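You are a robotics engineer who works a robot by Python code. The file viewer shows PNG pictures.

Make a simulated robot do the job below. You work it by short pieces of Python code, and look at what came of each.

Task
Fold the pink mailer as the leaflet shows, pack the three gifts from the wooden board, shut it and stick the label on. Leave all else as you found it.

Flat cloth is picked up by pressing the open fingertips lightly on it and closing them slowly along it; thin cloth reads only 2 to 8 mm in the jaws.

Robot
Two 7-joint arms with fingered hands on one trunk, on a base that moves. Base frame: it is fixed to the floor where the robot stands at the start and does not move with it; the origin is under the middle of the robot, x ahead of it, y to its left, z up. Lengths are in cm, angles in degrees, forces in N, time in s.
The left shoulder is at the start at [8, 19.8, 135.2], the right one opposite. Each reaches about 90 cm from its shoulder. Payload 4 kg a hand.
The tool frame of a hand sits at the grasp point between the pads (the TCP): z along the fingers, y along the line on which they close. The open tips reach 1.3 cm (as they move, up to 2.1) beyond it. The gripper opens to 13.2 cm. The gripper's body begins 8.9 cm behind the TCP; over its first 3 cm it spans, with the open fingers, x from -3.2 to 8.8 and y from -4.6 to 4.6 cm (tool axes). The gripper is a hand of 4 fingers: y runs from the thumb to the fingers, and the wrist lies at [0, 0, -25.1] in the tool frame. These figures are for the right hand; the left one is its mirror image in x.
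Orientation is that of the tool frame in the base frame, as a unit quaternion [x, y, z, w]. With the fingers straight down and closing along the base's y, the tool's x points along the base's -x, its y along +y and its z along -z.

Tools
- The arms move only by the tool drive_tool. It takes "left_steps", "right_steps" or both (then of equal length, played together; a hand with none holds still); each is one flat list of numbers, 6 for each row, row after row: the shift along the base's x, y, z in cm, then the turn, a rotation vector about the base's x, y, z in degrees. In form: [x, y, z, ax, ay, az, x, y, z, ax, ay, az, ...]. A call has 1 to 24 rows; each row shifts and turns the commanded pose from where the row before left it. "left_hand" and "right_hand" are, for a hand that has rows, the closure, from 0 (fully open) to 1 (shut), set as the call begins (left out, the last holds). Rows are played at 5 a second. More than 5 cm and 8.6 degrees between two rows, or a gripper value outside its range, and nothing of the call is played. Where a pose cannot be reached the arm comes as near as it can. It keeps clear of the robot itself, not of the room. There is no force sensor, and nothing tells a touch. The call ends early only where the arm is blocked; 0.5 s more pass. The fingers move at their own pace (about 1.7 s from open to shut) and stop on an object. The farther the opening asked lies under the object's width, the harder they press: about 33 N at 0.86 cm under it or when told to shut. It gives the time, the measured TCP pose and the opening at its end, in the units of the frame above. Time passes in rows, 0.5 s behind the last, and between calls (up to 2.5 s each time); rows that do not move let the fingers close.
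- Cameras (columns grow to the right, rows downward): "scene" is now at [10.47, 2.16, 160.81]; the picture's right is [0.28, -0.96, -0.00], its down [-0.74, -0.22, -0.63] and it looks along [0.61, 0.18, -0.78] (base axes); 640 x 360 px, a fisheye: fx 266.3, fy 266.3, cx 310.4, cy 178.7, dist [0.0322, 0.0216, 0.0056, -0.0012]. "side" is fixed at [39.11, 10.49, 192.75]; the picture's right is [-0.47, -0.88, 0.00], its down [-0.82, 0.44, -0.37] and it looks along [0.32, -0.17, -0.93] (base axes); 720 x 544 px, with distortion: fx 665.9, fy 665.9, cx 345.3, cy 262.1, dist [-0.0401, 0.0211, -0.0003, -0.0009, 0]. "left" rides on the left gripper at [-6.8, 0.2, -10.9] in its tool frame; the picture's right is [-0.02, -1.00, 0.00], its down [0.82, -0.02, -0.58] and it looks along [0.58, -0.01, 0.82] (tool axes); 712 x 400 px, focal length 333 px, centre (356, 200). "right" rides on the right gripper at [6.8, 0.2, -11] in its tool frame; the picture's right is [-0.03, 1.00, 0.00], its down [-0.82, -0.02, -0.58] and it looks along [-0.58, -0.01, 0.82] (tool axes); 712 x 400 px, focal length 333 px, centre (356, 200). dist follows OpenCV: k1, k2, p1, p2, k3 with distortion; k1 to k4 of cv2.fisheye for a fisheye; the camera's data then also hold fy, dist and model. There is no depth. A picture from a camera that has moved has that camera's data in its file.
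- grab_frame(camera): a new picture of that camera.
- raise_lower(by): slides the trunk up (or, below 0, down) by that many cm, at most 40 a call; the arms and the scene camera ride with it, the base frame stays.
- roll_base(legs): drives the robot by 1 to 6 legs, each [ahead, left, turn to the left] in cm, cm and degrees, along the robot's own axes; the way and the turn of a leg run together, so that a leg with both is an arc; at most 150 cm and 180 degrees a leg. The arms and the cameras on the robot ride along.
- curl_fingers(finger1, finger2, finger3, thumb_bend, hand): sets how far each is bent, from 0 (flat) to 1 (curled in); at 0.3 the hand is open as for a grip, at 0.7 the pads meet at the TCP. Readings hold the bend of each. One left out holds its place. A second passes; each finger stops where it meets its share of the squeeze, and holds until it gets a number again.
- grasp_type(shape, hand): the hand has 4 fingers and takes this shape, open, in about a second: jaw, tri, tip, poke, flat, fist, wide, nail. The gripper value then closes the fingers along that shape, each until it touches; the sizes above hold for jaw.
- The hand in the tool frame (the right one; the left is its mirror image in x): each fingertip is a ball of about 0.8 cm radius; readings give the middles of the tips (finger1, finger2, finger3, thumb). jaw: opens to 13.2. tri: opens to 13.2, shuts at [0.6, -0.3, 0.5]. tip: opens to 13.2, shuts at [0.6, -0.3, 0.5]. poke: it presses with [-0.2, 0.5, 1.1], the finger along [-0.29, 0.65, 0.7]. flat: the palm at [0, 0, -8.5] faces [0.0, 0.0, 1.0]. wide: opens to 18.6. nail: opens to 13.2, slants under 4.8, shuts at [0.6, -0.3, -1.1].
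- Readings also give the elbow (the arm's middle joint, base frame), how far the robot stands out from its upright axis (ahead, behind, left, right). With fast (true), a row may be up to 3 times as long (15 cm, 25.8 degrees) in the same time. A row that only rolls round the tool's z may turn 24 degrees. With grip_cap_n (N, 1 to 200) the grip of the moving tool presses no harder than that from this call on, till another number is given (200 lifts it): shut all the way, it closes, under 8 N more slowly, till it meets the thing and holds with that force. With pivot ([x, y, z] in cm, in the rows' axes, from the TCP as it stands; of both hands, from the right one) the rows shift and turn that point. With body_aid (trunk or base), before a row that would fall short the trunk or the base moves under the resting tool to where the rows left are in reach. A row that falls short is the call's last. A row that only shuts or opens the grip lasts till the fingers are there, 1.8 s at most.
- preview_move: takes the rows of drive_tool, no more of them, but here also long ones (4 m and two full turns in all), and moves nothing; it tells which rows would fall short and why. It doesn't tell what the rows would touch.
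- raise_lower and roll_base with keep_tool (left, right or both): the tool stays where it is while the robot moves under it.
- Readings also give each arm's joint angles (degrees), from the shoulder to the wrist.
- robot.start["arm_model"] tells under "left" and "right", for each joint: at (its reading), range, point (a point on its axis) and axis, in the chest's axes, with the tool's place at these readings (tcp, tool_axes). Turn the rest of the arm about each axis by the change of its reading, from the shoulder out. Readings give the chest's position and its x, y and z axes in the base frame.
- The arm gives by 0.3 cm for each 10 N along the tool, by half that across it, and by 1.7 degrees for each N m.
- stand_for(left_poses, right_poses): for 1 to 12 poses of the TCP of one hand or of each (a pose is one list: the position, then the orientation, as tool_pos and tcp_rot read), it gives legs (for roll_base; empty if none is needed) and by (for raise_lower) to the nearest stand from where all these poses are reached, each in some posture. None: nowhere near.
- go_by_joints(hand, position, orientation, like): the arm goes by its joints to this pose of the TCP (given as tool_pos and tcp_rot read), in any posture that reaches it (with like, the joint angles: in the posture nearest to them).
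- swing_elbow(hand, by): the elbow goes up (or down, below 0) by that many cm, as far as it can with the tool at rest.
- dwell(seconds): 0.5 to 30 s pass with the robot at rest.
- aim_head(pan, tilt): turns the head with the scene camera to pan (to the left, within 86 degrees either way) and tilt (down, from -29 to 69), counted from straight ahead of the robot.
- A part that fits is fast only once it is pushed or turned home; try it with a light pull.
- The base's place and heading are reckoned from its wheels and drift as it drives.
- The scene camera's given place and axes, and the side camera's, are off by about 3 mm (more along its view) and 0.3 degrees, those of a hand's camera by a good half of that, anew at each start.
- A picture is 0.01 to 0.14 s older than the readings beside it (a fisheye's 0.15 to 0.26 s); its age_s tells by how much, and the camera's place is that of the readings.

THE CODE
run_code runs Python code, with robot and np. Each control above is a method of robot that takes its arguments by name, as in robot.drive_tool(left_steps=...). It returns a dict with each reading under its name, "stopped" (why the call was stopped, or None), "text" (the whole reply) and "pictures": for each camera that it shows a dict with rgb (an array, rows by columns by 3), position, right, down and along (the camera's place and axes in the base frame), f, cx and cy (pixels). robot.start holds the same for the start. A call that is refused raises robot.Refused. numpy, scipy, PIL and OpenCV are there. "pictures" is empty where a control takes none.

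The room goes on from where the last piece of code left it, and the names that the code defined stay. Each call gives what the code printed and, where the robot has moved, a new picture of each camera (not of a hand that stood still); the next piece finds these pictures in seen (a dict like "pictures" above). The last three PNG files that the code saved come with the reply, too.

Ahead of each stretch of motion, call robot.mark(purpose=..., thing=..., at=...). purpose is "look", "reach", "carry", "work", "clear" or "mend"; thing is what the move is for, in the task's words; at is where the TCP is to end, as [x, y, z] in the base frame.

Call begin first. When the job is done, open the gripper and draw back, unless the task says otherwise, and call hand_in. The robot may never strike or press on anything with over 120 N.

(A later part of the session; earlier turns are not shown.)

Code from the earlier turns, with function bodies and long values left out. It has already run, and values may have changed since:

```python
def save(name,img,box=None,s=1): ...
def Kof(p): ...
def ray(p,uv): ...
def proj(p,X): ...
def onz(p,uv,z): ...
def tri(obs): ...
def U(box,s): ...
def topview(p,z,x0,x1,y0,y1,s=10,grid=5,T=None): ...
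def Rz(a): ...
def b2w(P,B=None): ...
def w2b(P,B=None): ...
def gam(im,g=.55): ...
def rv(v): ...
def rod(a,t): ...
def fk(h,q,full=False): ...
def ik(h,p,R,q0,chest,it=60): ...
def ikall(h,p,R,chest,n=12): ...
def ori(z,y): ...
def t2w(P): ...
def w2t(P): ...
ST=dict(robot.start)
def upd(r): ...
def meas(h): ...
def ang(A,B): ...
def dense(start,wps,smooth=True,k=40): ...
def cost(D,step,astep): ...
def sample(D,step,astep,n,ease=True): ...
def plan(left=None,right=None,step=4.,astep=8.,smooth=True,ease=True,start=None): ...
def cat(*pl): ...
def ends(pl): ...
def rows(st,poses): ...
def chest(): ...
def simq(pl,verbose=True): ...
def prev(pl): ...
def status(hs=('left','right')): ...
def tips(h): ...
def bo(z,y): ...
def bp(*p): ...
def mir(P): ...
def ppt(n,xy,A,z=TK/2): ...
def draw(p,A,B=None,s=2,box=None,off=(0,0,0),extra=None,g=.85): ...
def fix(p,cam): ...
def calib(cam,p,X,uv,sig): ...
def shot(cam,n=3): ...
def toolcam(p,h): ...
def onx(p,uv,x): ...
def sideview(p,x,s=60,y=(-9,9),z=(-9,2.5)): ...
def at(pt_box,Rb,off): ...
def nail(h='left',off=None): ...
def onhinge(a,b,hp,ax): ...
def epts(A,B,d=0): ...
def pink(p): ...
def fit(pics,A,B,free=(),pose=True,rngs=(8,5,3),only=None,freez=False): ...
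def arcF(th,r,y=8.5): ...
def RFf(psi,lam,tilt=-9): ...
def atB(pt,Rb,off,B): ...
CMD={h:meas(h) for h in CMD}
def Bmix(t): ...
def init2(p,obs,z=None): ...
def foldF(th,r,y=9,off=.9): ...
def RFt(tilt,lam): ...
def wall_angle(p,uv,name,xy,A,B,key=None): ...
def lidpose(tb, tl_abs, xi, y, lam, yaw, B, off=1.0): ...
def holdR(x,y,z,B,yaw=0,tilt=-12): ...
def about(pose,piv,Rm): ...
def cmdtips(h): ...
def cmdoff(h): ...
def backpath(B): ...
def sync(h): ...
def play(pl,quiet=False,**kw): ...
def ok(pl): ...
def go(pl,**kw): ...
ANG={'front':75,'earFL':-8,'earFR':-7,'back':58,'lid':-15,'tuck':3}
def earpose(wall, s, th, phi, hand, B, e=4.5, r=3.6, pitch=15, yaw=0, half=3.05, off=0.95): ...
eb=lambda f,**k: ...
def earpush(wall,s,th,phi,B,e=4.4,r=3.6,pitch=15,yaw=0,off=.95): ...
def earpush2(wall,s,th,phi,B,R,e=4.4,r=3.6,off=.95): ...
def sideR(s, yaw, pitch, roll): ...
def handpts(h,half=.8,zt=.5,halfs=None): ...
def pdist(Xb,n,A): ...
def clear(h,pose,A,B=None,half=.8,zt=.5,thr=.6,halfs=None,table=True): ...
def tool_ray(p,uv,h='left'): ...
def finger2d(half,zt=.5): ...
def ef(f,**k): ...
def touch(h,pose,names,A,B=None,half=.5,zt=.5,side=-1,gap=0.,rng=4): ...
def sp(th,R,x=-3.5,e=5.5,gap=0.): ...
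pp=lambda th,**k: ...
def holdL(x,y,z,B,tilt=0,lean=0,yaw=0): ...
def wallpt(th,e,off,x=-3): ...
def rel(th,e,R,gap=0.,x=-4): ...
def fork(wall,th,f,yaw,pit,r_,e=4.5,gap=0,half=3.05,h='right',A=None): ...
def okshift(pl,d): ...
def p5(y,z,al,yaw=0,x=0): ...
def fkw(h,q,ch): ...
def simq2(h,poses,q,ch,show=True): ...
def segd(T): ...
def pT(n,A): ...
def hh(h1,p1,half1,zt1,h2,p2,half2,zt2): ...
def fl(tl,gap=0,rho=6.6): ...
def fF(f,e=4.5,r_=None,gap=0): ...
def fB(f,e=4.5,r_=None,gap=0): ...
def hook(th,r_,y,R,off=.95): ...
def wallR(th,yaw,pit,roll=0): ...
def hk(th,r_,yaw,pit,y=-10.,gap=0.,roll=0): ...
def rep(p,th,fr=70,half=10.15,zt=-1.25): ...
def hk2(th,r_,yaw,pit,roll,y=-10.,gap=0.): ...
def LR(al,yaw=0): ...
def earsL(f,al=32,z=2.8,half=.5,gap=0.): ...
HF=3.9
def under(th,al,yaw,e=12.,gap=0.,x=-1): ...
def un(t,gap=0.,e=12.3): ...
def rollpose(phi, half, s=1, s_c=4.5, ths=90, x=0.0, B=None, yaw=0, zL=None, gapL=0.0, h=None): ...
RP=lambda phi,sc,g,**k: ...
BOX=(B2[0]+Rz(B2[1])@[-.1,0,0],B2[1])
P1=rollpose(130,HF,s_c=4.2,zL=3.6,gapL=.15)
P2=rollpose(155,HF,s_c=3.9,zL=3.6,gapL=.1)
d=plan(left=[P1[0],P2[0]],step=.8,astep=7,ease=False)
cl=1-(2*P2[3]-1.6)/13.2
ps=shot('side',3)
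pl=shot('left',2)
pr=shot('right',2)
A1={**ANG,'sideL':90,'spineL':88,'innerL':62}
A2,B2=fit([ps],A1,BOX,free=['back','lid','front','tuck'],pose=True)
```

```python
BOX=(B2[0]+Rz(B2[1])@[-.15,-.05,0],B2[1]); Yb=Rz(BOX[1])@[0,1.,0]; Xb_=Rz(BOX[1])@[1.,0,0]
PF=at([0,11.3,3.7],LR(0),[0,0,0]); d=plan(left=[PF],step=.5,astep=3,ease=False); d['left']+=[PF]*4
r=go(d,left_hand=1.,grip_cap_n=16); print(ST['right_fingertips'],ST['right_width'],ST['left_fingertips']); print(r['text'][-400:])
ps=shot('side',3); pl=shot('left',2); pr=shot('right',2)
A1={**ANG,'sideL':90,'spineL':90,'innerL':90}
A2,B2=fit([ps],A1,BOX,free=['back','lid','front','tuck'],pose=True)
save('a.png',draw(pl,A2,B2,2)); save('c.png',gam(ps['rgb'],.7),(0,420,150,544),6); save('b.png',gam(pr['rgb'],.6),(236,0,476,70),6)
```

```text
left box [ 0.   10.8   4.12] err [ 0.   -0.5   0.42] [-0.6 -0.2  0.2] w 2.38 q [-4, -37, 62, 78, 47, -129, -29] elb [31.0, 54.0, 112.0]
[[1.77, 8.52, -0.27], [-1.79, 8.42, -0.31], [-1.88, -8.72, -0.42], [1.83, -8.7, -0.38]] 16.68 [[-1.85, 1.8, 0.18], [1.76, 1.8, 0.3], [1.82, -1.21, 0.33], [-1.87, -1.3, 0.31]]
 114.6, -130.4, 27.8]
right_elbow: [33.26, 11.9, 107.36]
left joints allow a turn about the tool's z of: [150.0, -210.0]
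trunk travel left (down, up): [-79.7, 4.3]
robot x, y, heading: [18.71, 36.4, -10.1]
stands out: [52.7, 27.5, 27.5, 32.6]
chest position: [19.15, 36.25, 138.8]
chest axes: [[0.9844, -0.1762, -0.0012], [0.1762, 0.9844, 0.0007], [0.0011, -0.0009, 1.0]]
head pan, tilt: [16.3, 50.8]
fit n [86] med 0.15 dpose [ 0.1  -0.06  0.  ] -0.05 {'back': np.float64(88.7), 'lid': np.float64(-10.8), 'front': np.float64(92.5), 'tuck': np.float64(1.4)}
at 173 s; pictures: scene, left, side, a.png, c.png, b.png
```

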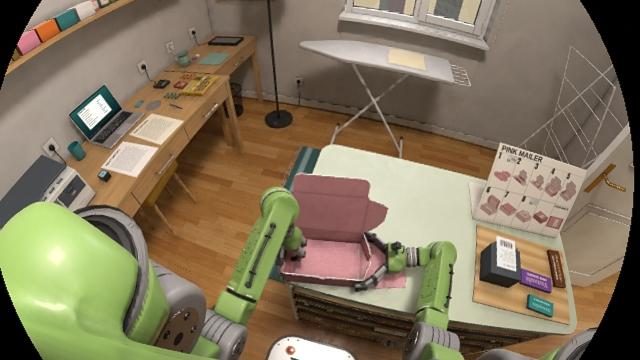

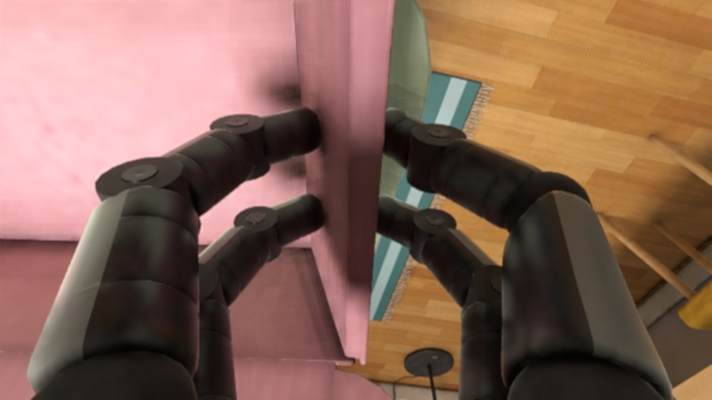

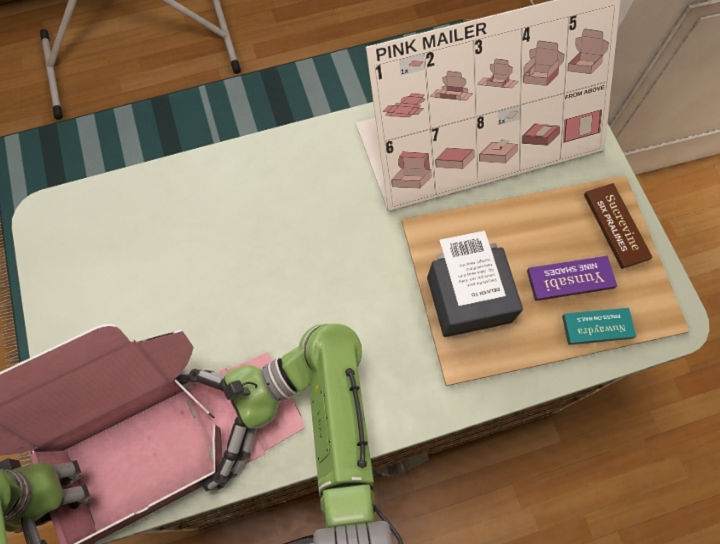

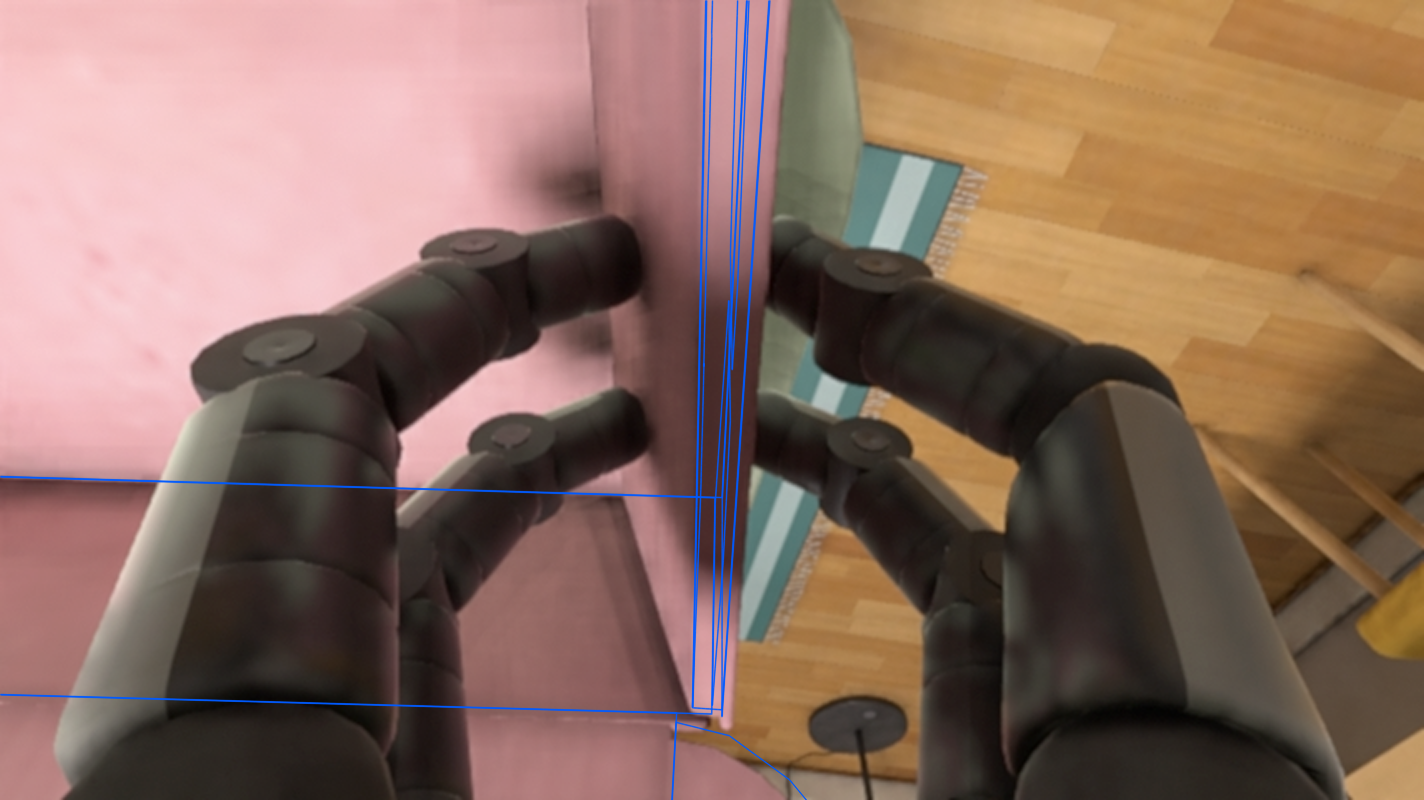

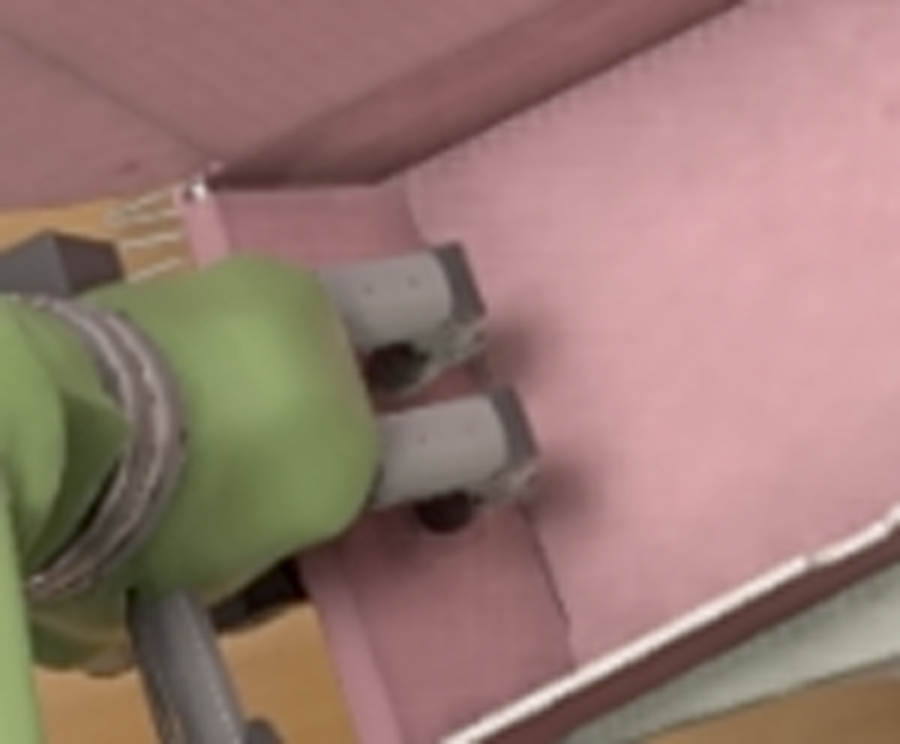

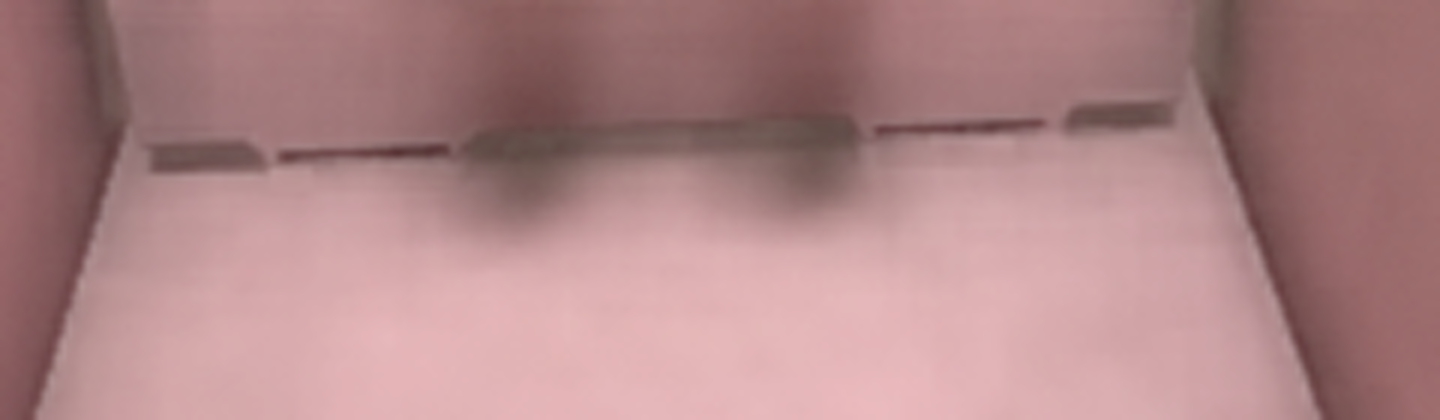

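```python
PF=at([0,11.1,4.45],LR(0),[0,0,0]); d=plan(left=[PF],step=.4,astep=3,ease=False); d['left']+=[PF]*3
r=go(d,left_hand=1.,grip_cap_n=26); print(ST['right_fingertips'],ST['right_width'],ST['left_fingertips'])
ps=shot('side',3); pl=shot('left',2); pr=shot('right',3)
A2,B2=fit([ps],A1,BOX,free=['back','lid','front','tuck'],pose=True)
save('a.png',draw(pl,A2,B2,2)); save('c.png',gam(ps['rgb'],.7),(0,420,150,544),6); save('b.png',gam(pr['rgb'],.6),(236,0,476,70),6)
```

```text
left box [-1.000e-02  1.115e+01  4.410e+00] err [-0.01  0.05 -0.04] [0.  0.1 0.3] w 1.96 q [-5, -37, 63, 78, 47, -130, -28] elb [30.0, 54.0, 112.0]
[[1.78, 8.56, -0.33], [-1.79, 8.42, -0.31], [-1.88, -8.72, -0.42], [1.76, -8.73, -0.53]] 16.87 [[-1.74, 1.13, -0.08], [1.93, 1.13, 0.02], [1.78, -0.87, 0.14], [-1.97, -0.85, 0.08]]
fit n [81] med 0.17 dpose [ 0.29 -0.34 -0.  ] -0.25 {'back': np.float64(90.1), 'lid': np.float64(-12.7), 'front': np.float64(91.2), 'tuck': np.float64(3.4)}
at 175 s; pictures: scene, left, side, a.png, c.png, b.png
```

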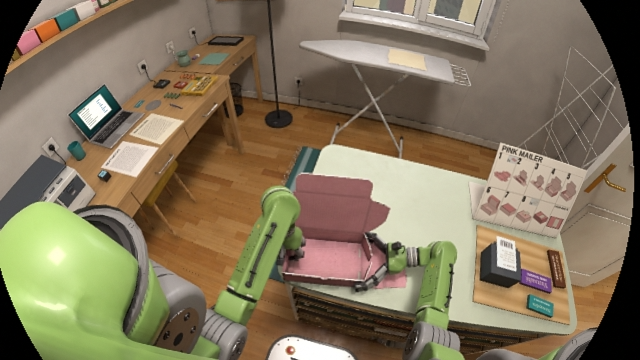

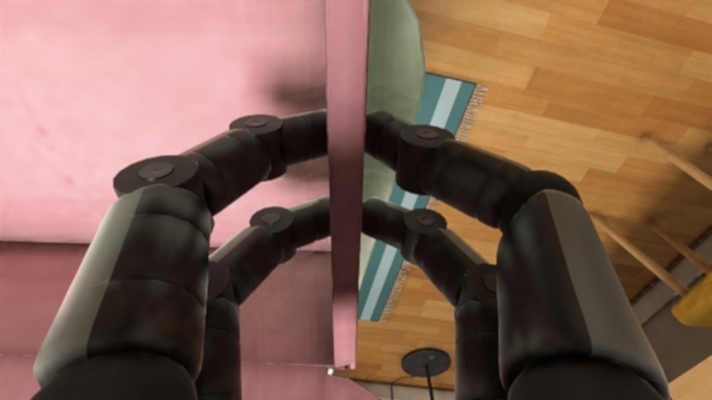

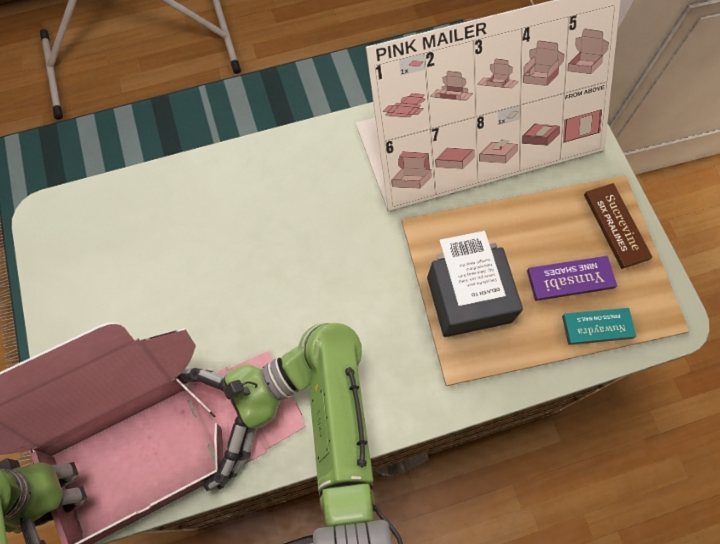

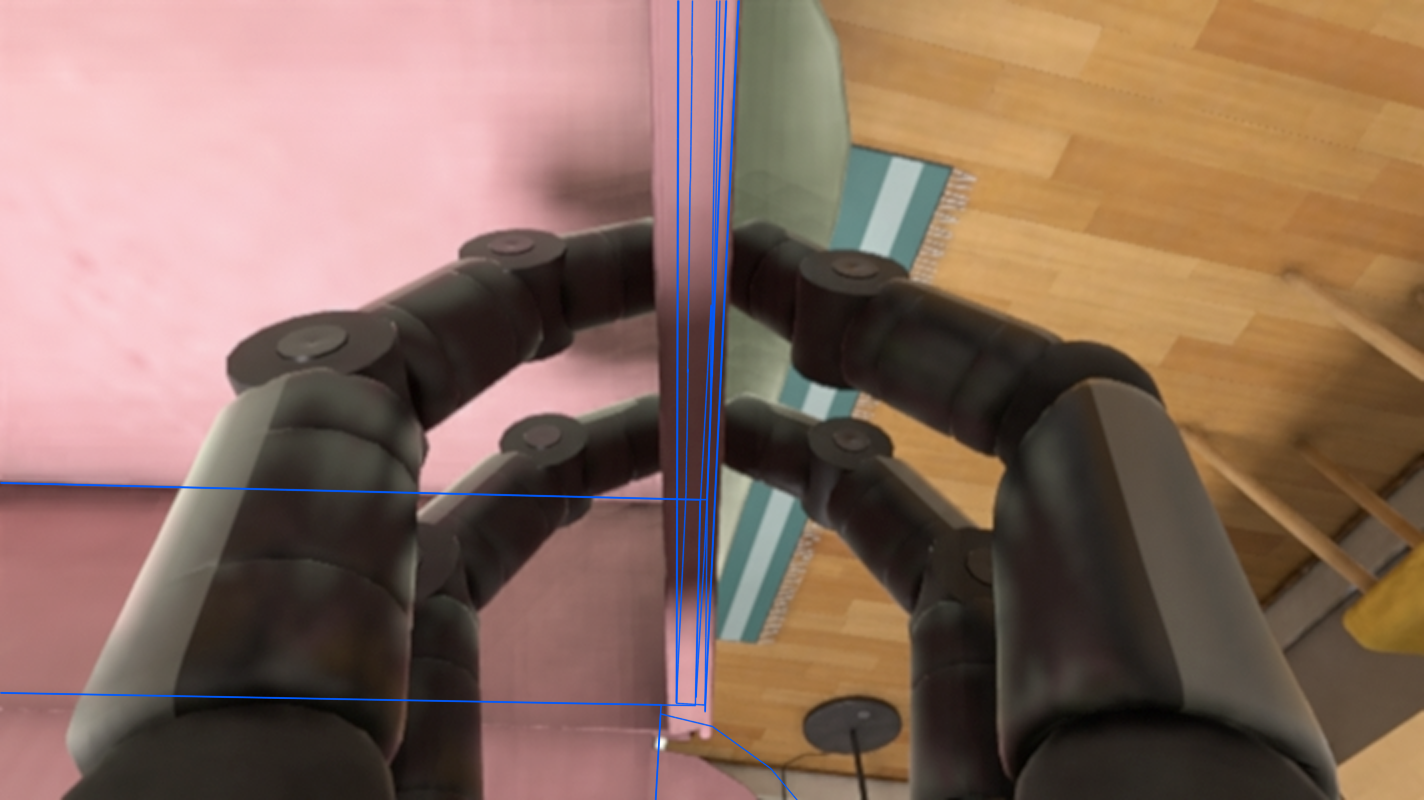

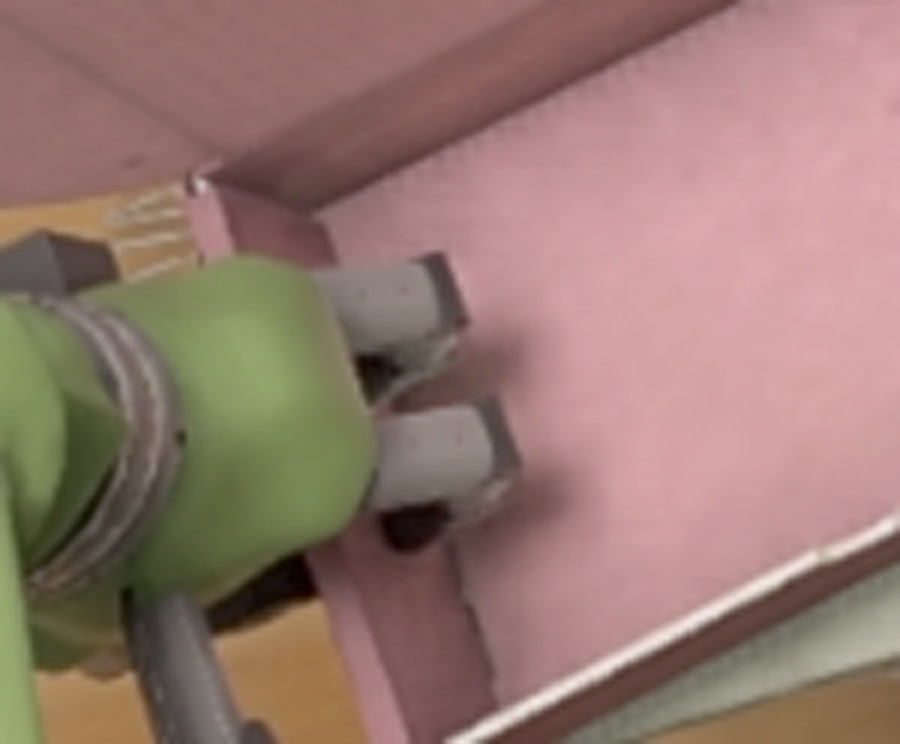

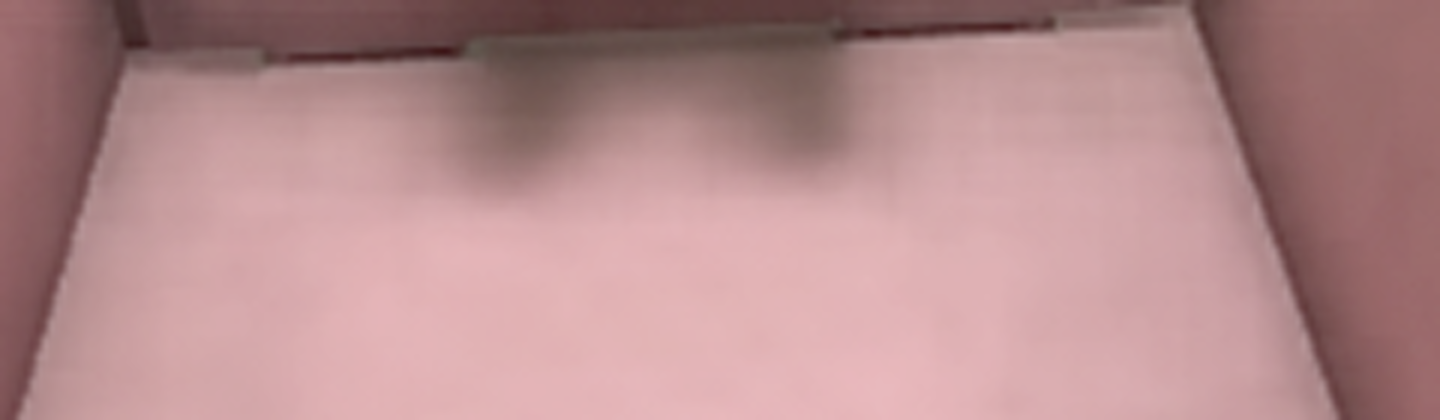

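```python
PF=at([0,11.15,3.3],LR(0),[0,0,0]); d=plan(left=[PF],step=.45,astep=3,ease=False); d['left']+=[PF]*1
r=go(d); print(ST['right_fingertips'],ST['right_width'],ST['left_fingertips']); print([l for l in r['text'].split('\n') if 'click' in l])
ps=shot('side',3); pl=shot('left',2); pr=shot('right',3)
A2,B2=fit([ps],A1,BOX,free=['back','lid','front','tuck'],pose=True)
save('a.png',draw(pl,A2,B2,2)); save('c.png',gam(ps['rgb'],.7),(0,420,150,544),6); save('b.png',gam(pr['rgb'],.6),(236,0,476,70),6)
```

```text
left box [ 0.13 11.18  3.88] err [0.13 0.03 0.58] [-0.1 -0.2  0. ] w 2.0 q [-4, -36, 62, 77, 46, -129, -29] elb [31.0, 54.0, 112.0]
[[1.86, 8.41, -0.35], [-1.79, 8.42, -0.31], [-1.88, -8.72, -0.42], [1.87, -8.47, -0.42]] 16.82 [[-1.74, 1.13, -0.08], [1.93, 1.13, 0.02], [1.78, -0.87, 0.14], [-1.97, -0.85, 0.08]]
[]
fit n [94] med 0.18 dpose [ 0.22 -0.14  0.  ] -0.26 {'back': np.float64(90.2), 'lid': np.float64(-11.4), 'front': np.float64(92.3), 'tuck': np.float64(2.7)}
at 176 s; pictures: scene, left, side, a.png, c.png, b.png
```

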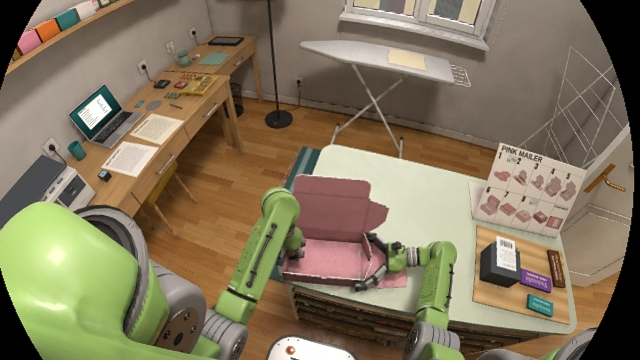

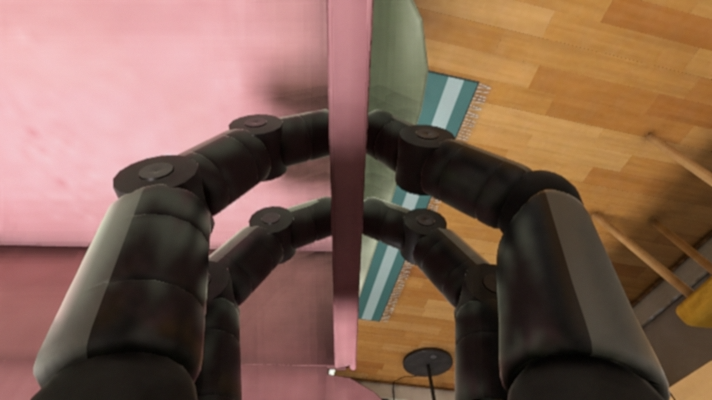

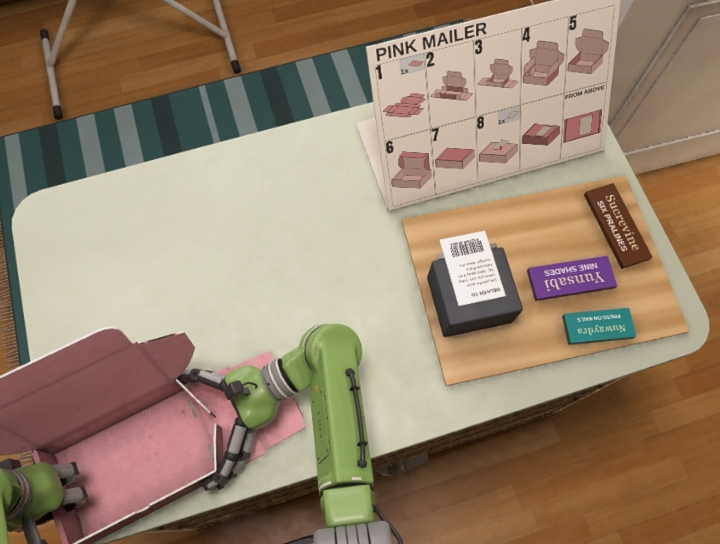

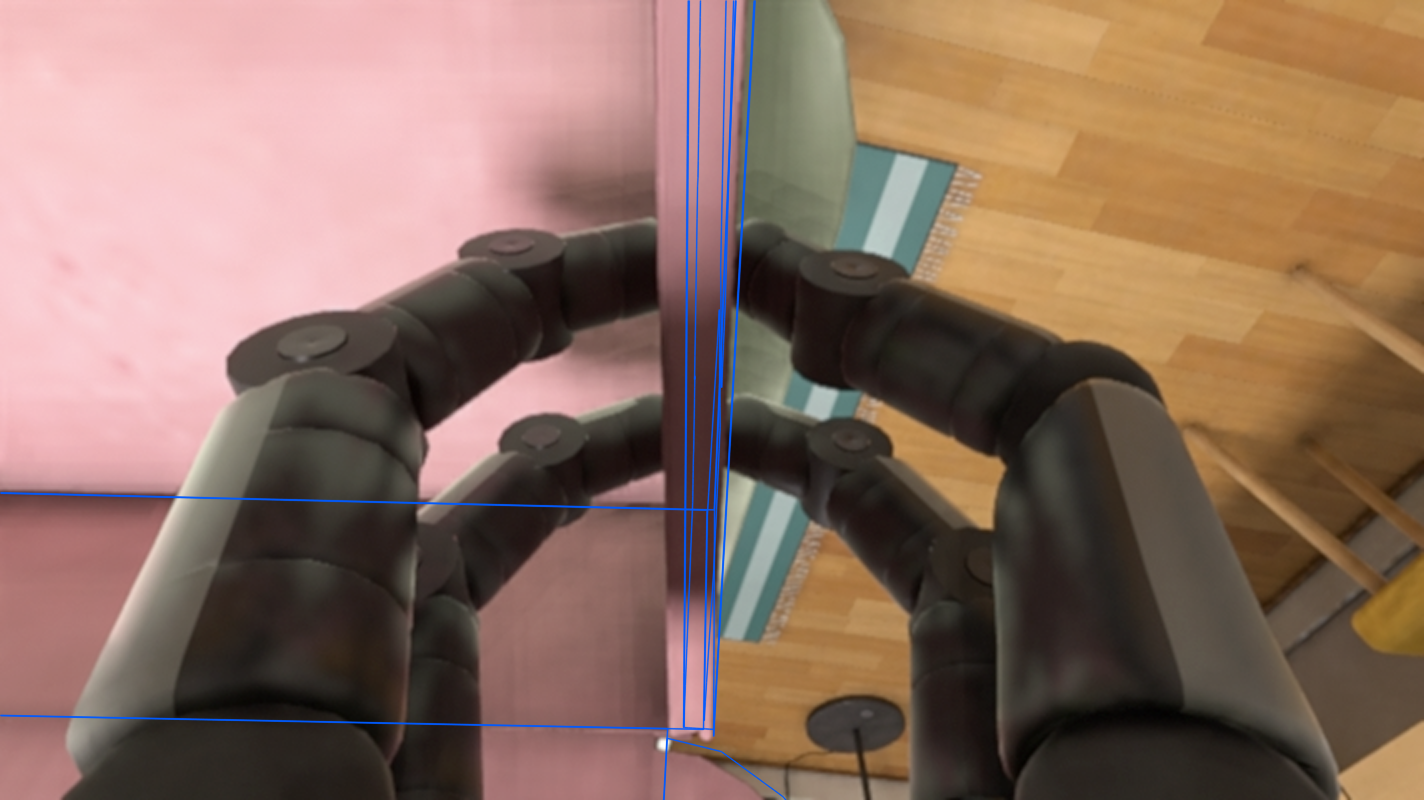

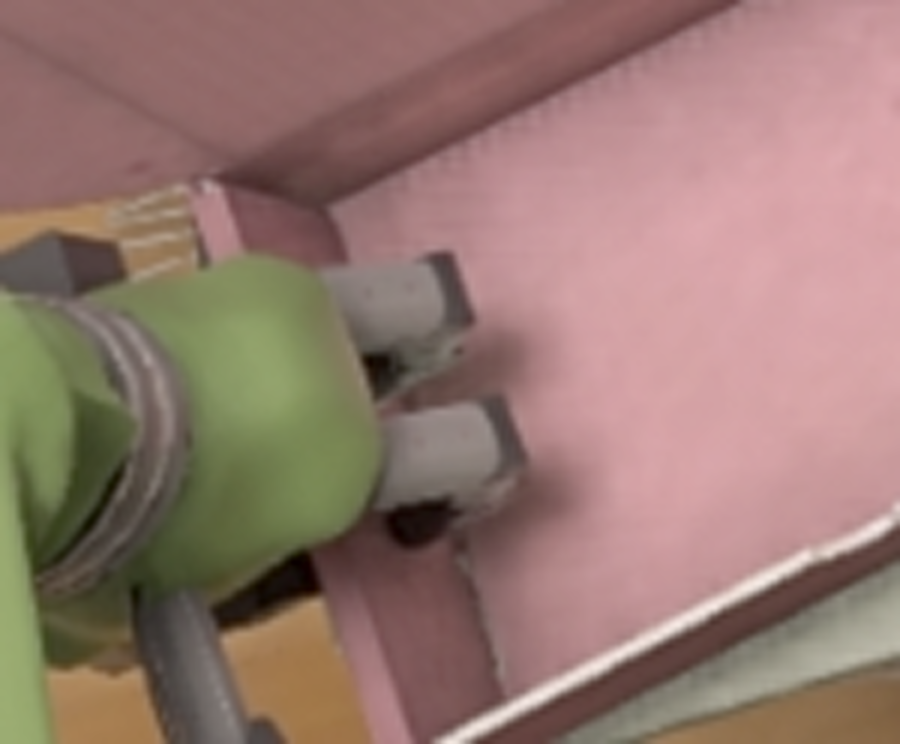

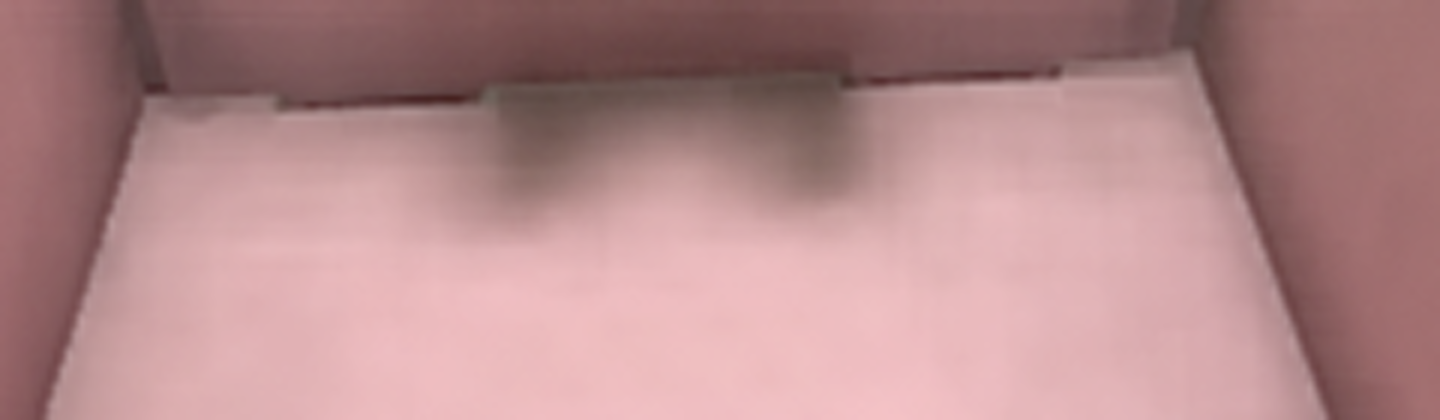

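```python
PF=at([0,11.15,3.85],LR(0),[0,0,0]); d={'left':[PF]*4}
r=go(d,left_hand=1.,grip_cap_n=1.5); print(ST['left_fingertips'])
ps=shot('side',3); pl=shot('left',2); pr=shot('right',3)
A2,B2=fit([ps],A1,BOX,free=['back','lid','front','tuck'],pose=True)
save('a.png',draw(pl,A2,B2,2)); save('c.png',gam(ps['rgb'],.7),(0,420,150,544),6); save('b.png',gam(pr['rgb'],.6),(236,0,476,70),6)
```

```text
left box [ 0.09 11.23  3.93] err [0.09 0.08 0.08] [-0.1  0.   0.2] w 1.56 q [-4, -36, 62, 78, 46, -129, -29] elb [31.0, 54.0, 112.0]
[[-1.73, 1.85, 0.41], [1.79, 1.84, 0.42], [1.74, -1.16, 0.42], [-1.92, -1.24, 0.49]]
fit n [85] med 0.16 dpose [ 0.11 -0.07  0.  ] 0.01 {'back': np.float64(90.1), 'lid': np.float64(-11.3), 'front': np.float64(92.6), 'tuck': np.float64(2.6)}
at 177 s; pictures: scene, left, side, a.png, c.png, b.png
```

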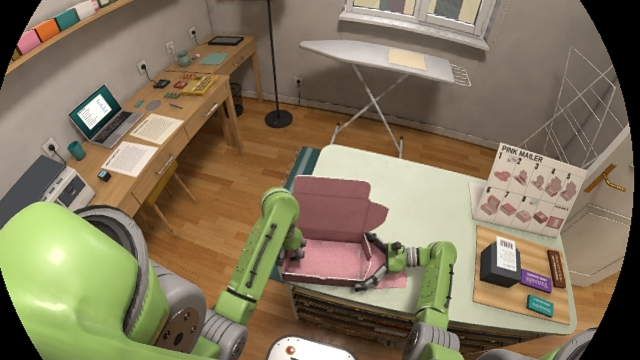

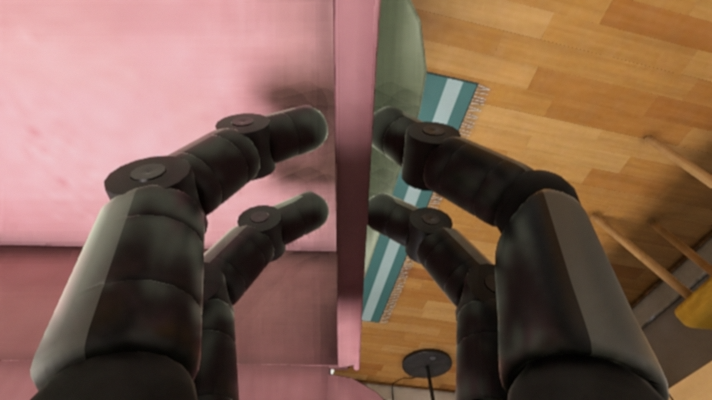

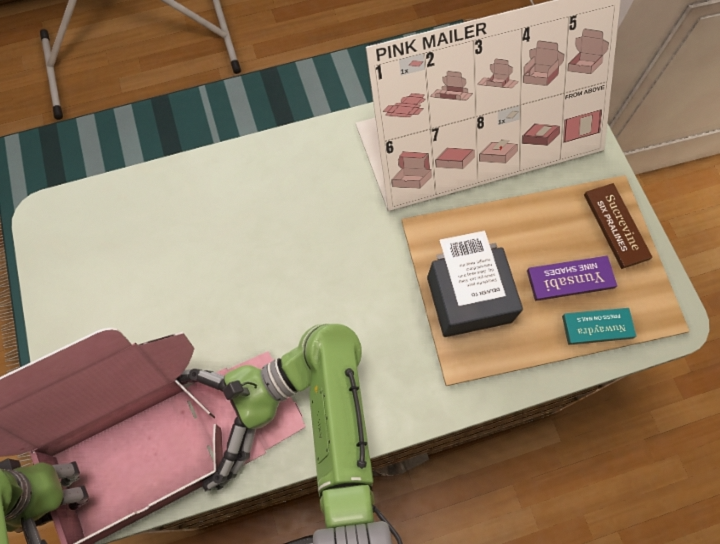

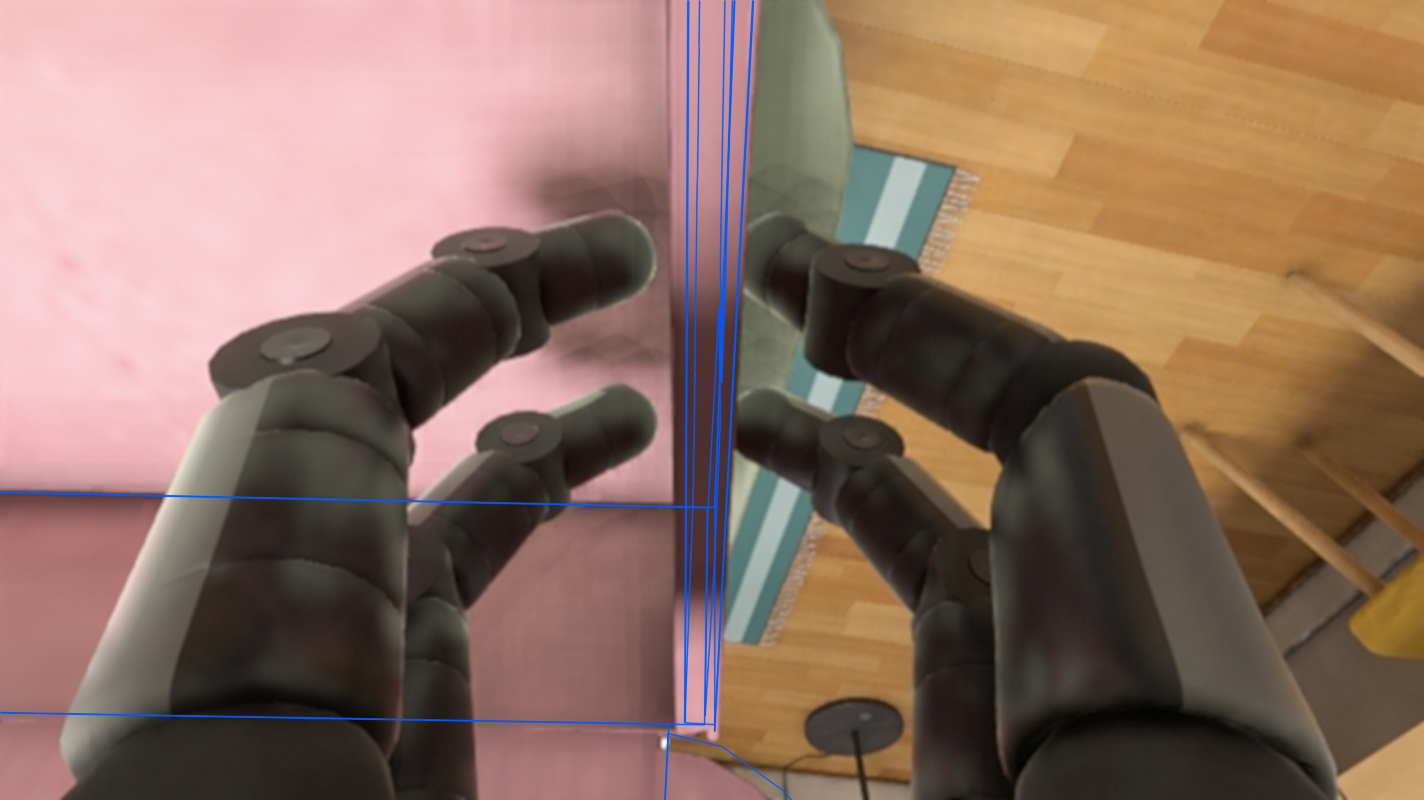

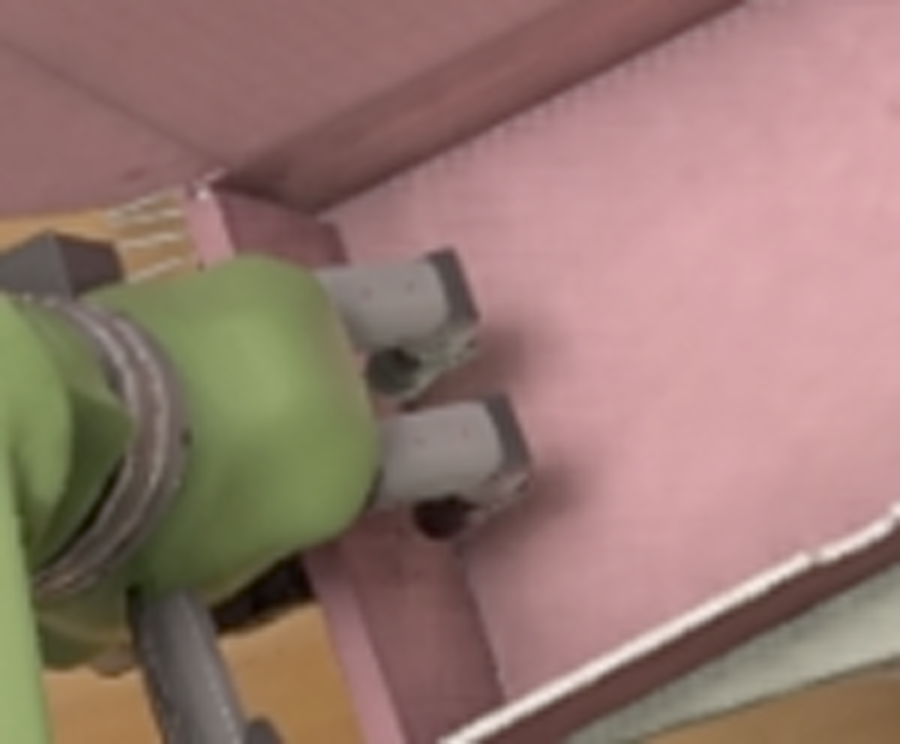

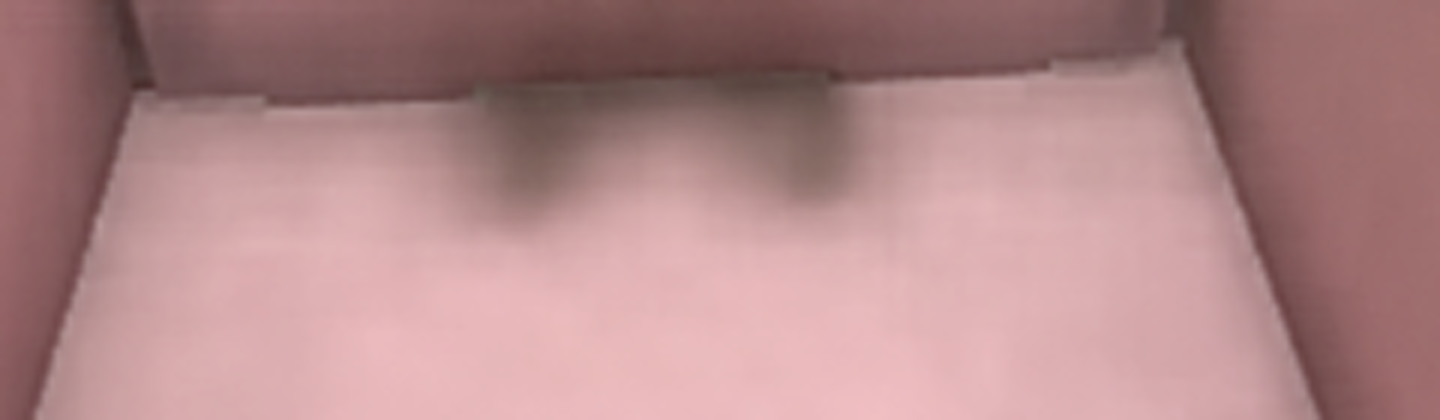

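```python
BOX=(B2[0]+Rz(B2[1])@[-.1,0,0],B2[1]); Yb=Rz(BOX[1])@[0,1.,0]; Xb_=Rz(BOX[1])@[1.,0,0]
ANG.update(sideL=89,spineL=90,innerL=90,earBL=90,earFL=90,back=90,front=91)
pr0=shot('right',3)
robot.mark(purpose='work',thing='front and back walls of the pink mailer',at=CMD['right'][0].tolist())
r=go({'right':[CMD['right']]*4},right_hand=.15,grip_cap_n=14); print(ST['right_fingertips'],ST['right_width'])
shot('side',2)
ps=shot('side',3); pr=shot('right',3)
A2,B2=fit([ps],ANG,BOX,free=['back','lid','front','tuck'],pose=True)
save('a.png',gam(pr0['rgb'],.7),None,2); save('b.png',gam(pr['rgb'],.7),None,2); save('c.png',gam(ps['rgb'],.7),(0,420,150,544),6)
```

```text
right box [ 0.04 -9.71  3.35] err [-0.09 -0.1   0.09] [-0.1  0.1  0.5] w 15.86 q [10, 4, 17, 56, 115, -131, 28] elb [33.0, 12.0, 108.0]
[[1.83, 8.4, -0.31], [-1.83, 8.2, -0.17], [-1.79, -8.48, -0.22], [1.87, -8.82, -0.25]] 15.86
fit n [84] med 0.12 dpose [0.11 0.03 0.  ] 0.43 {'back': np.float64(92.0), 'lid': np.float64(-10.4), 'front': np.float64(93.5), 'tuck': np.float64(1.3)}
at 179 s; pictures: scene, right, side, a.png, b.png, c.png
```

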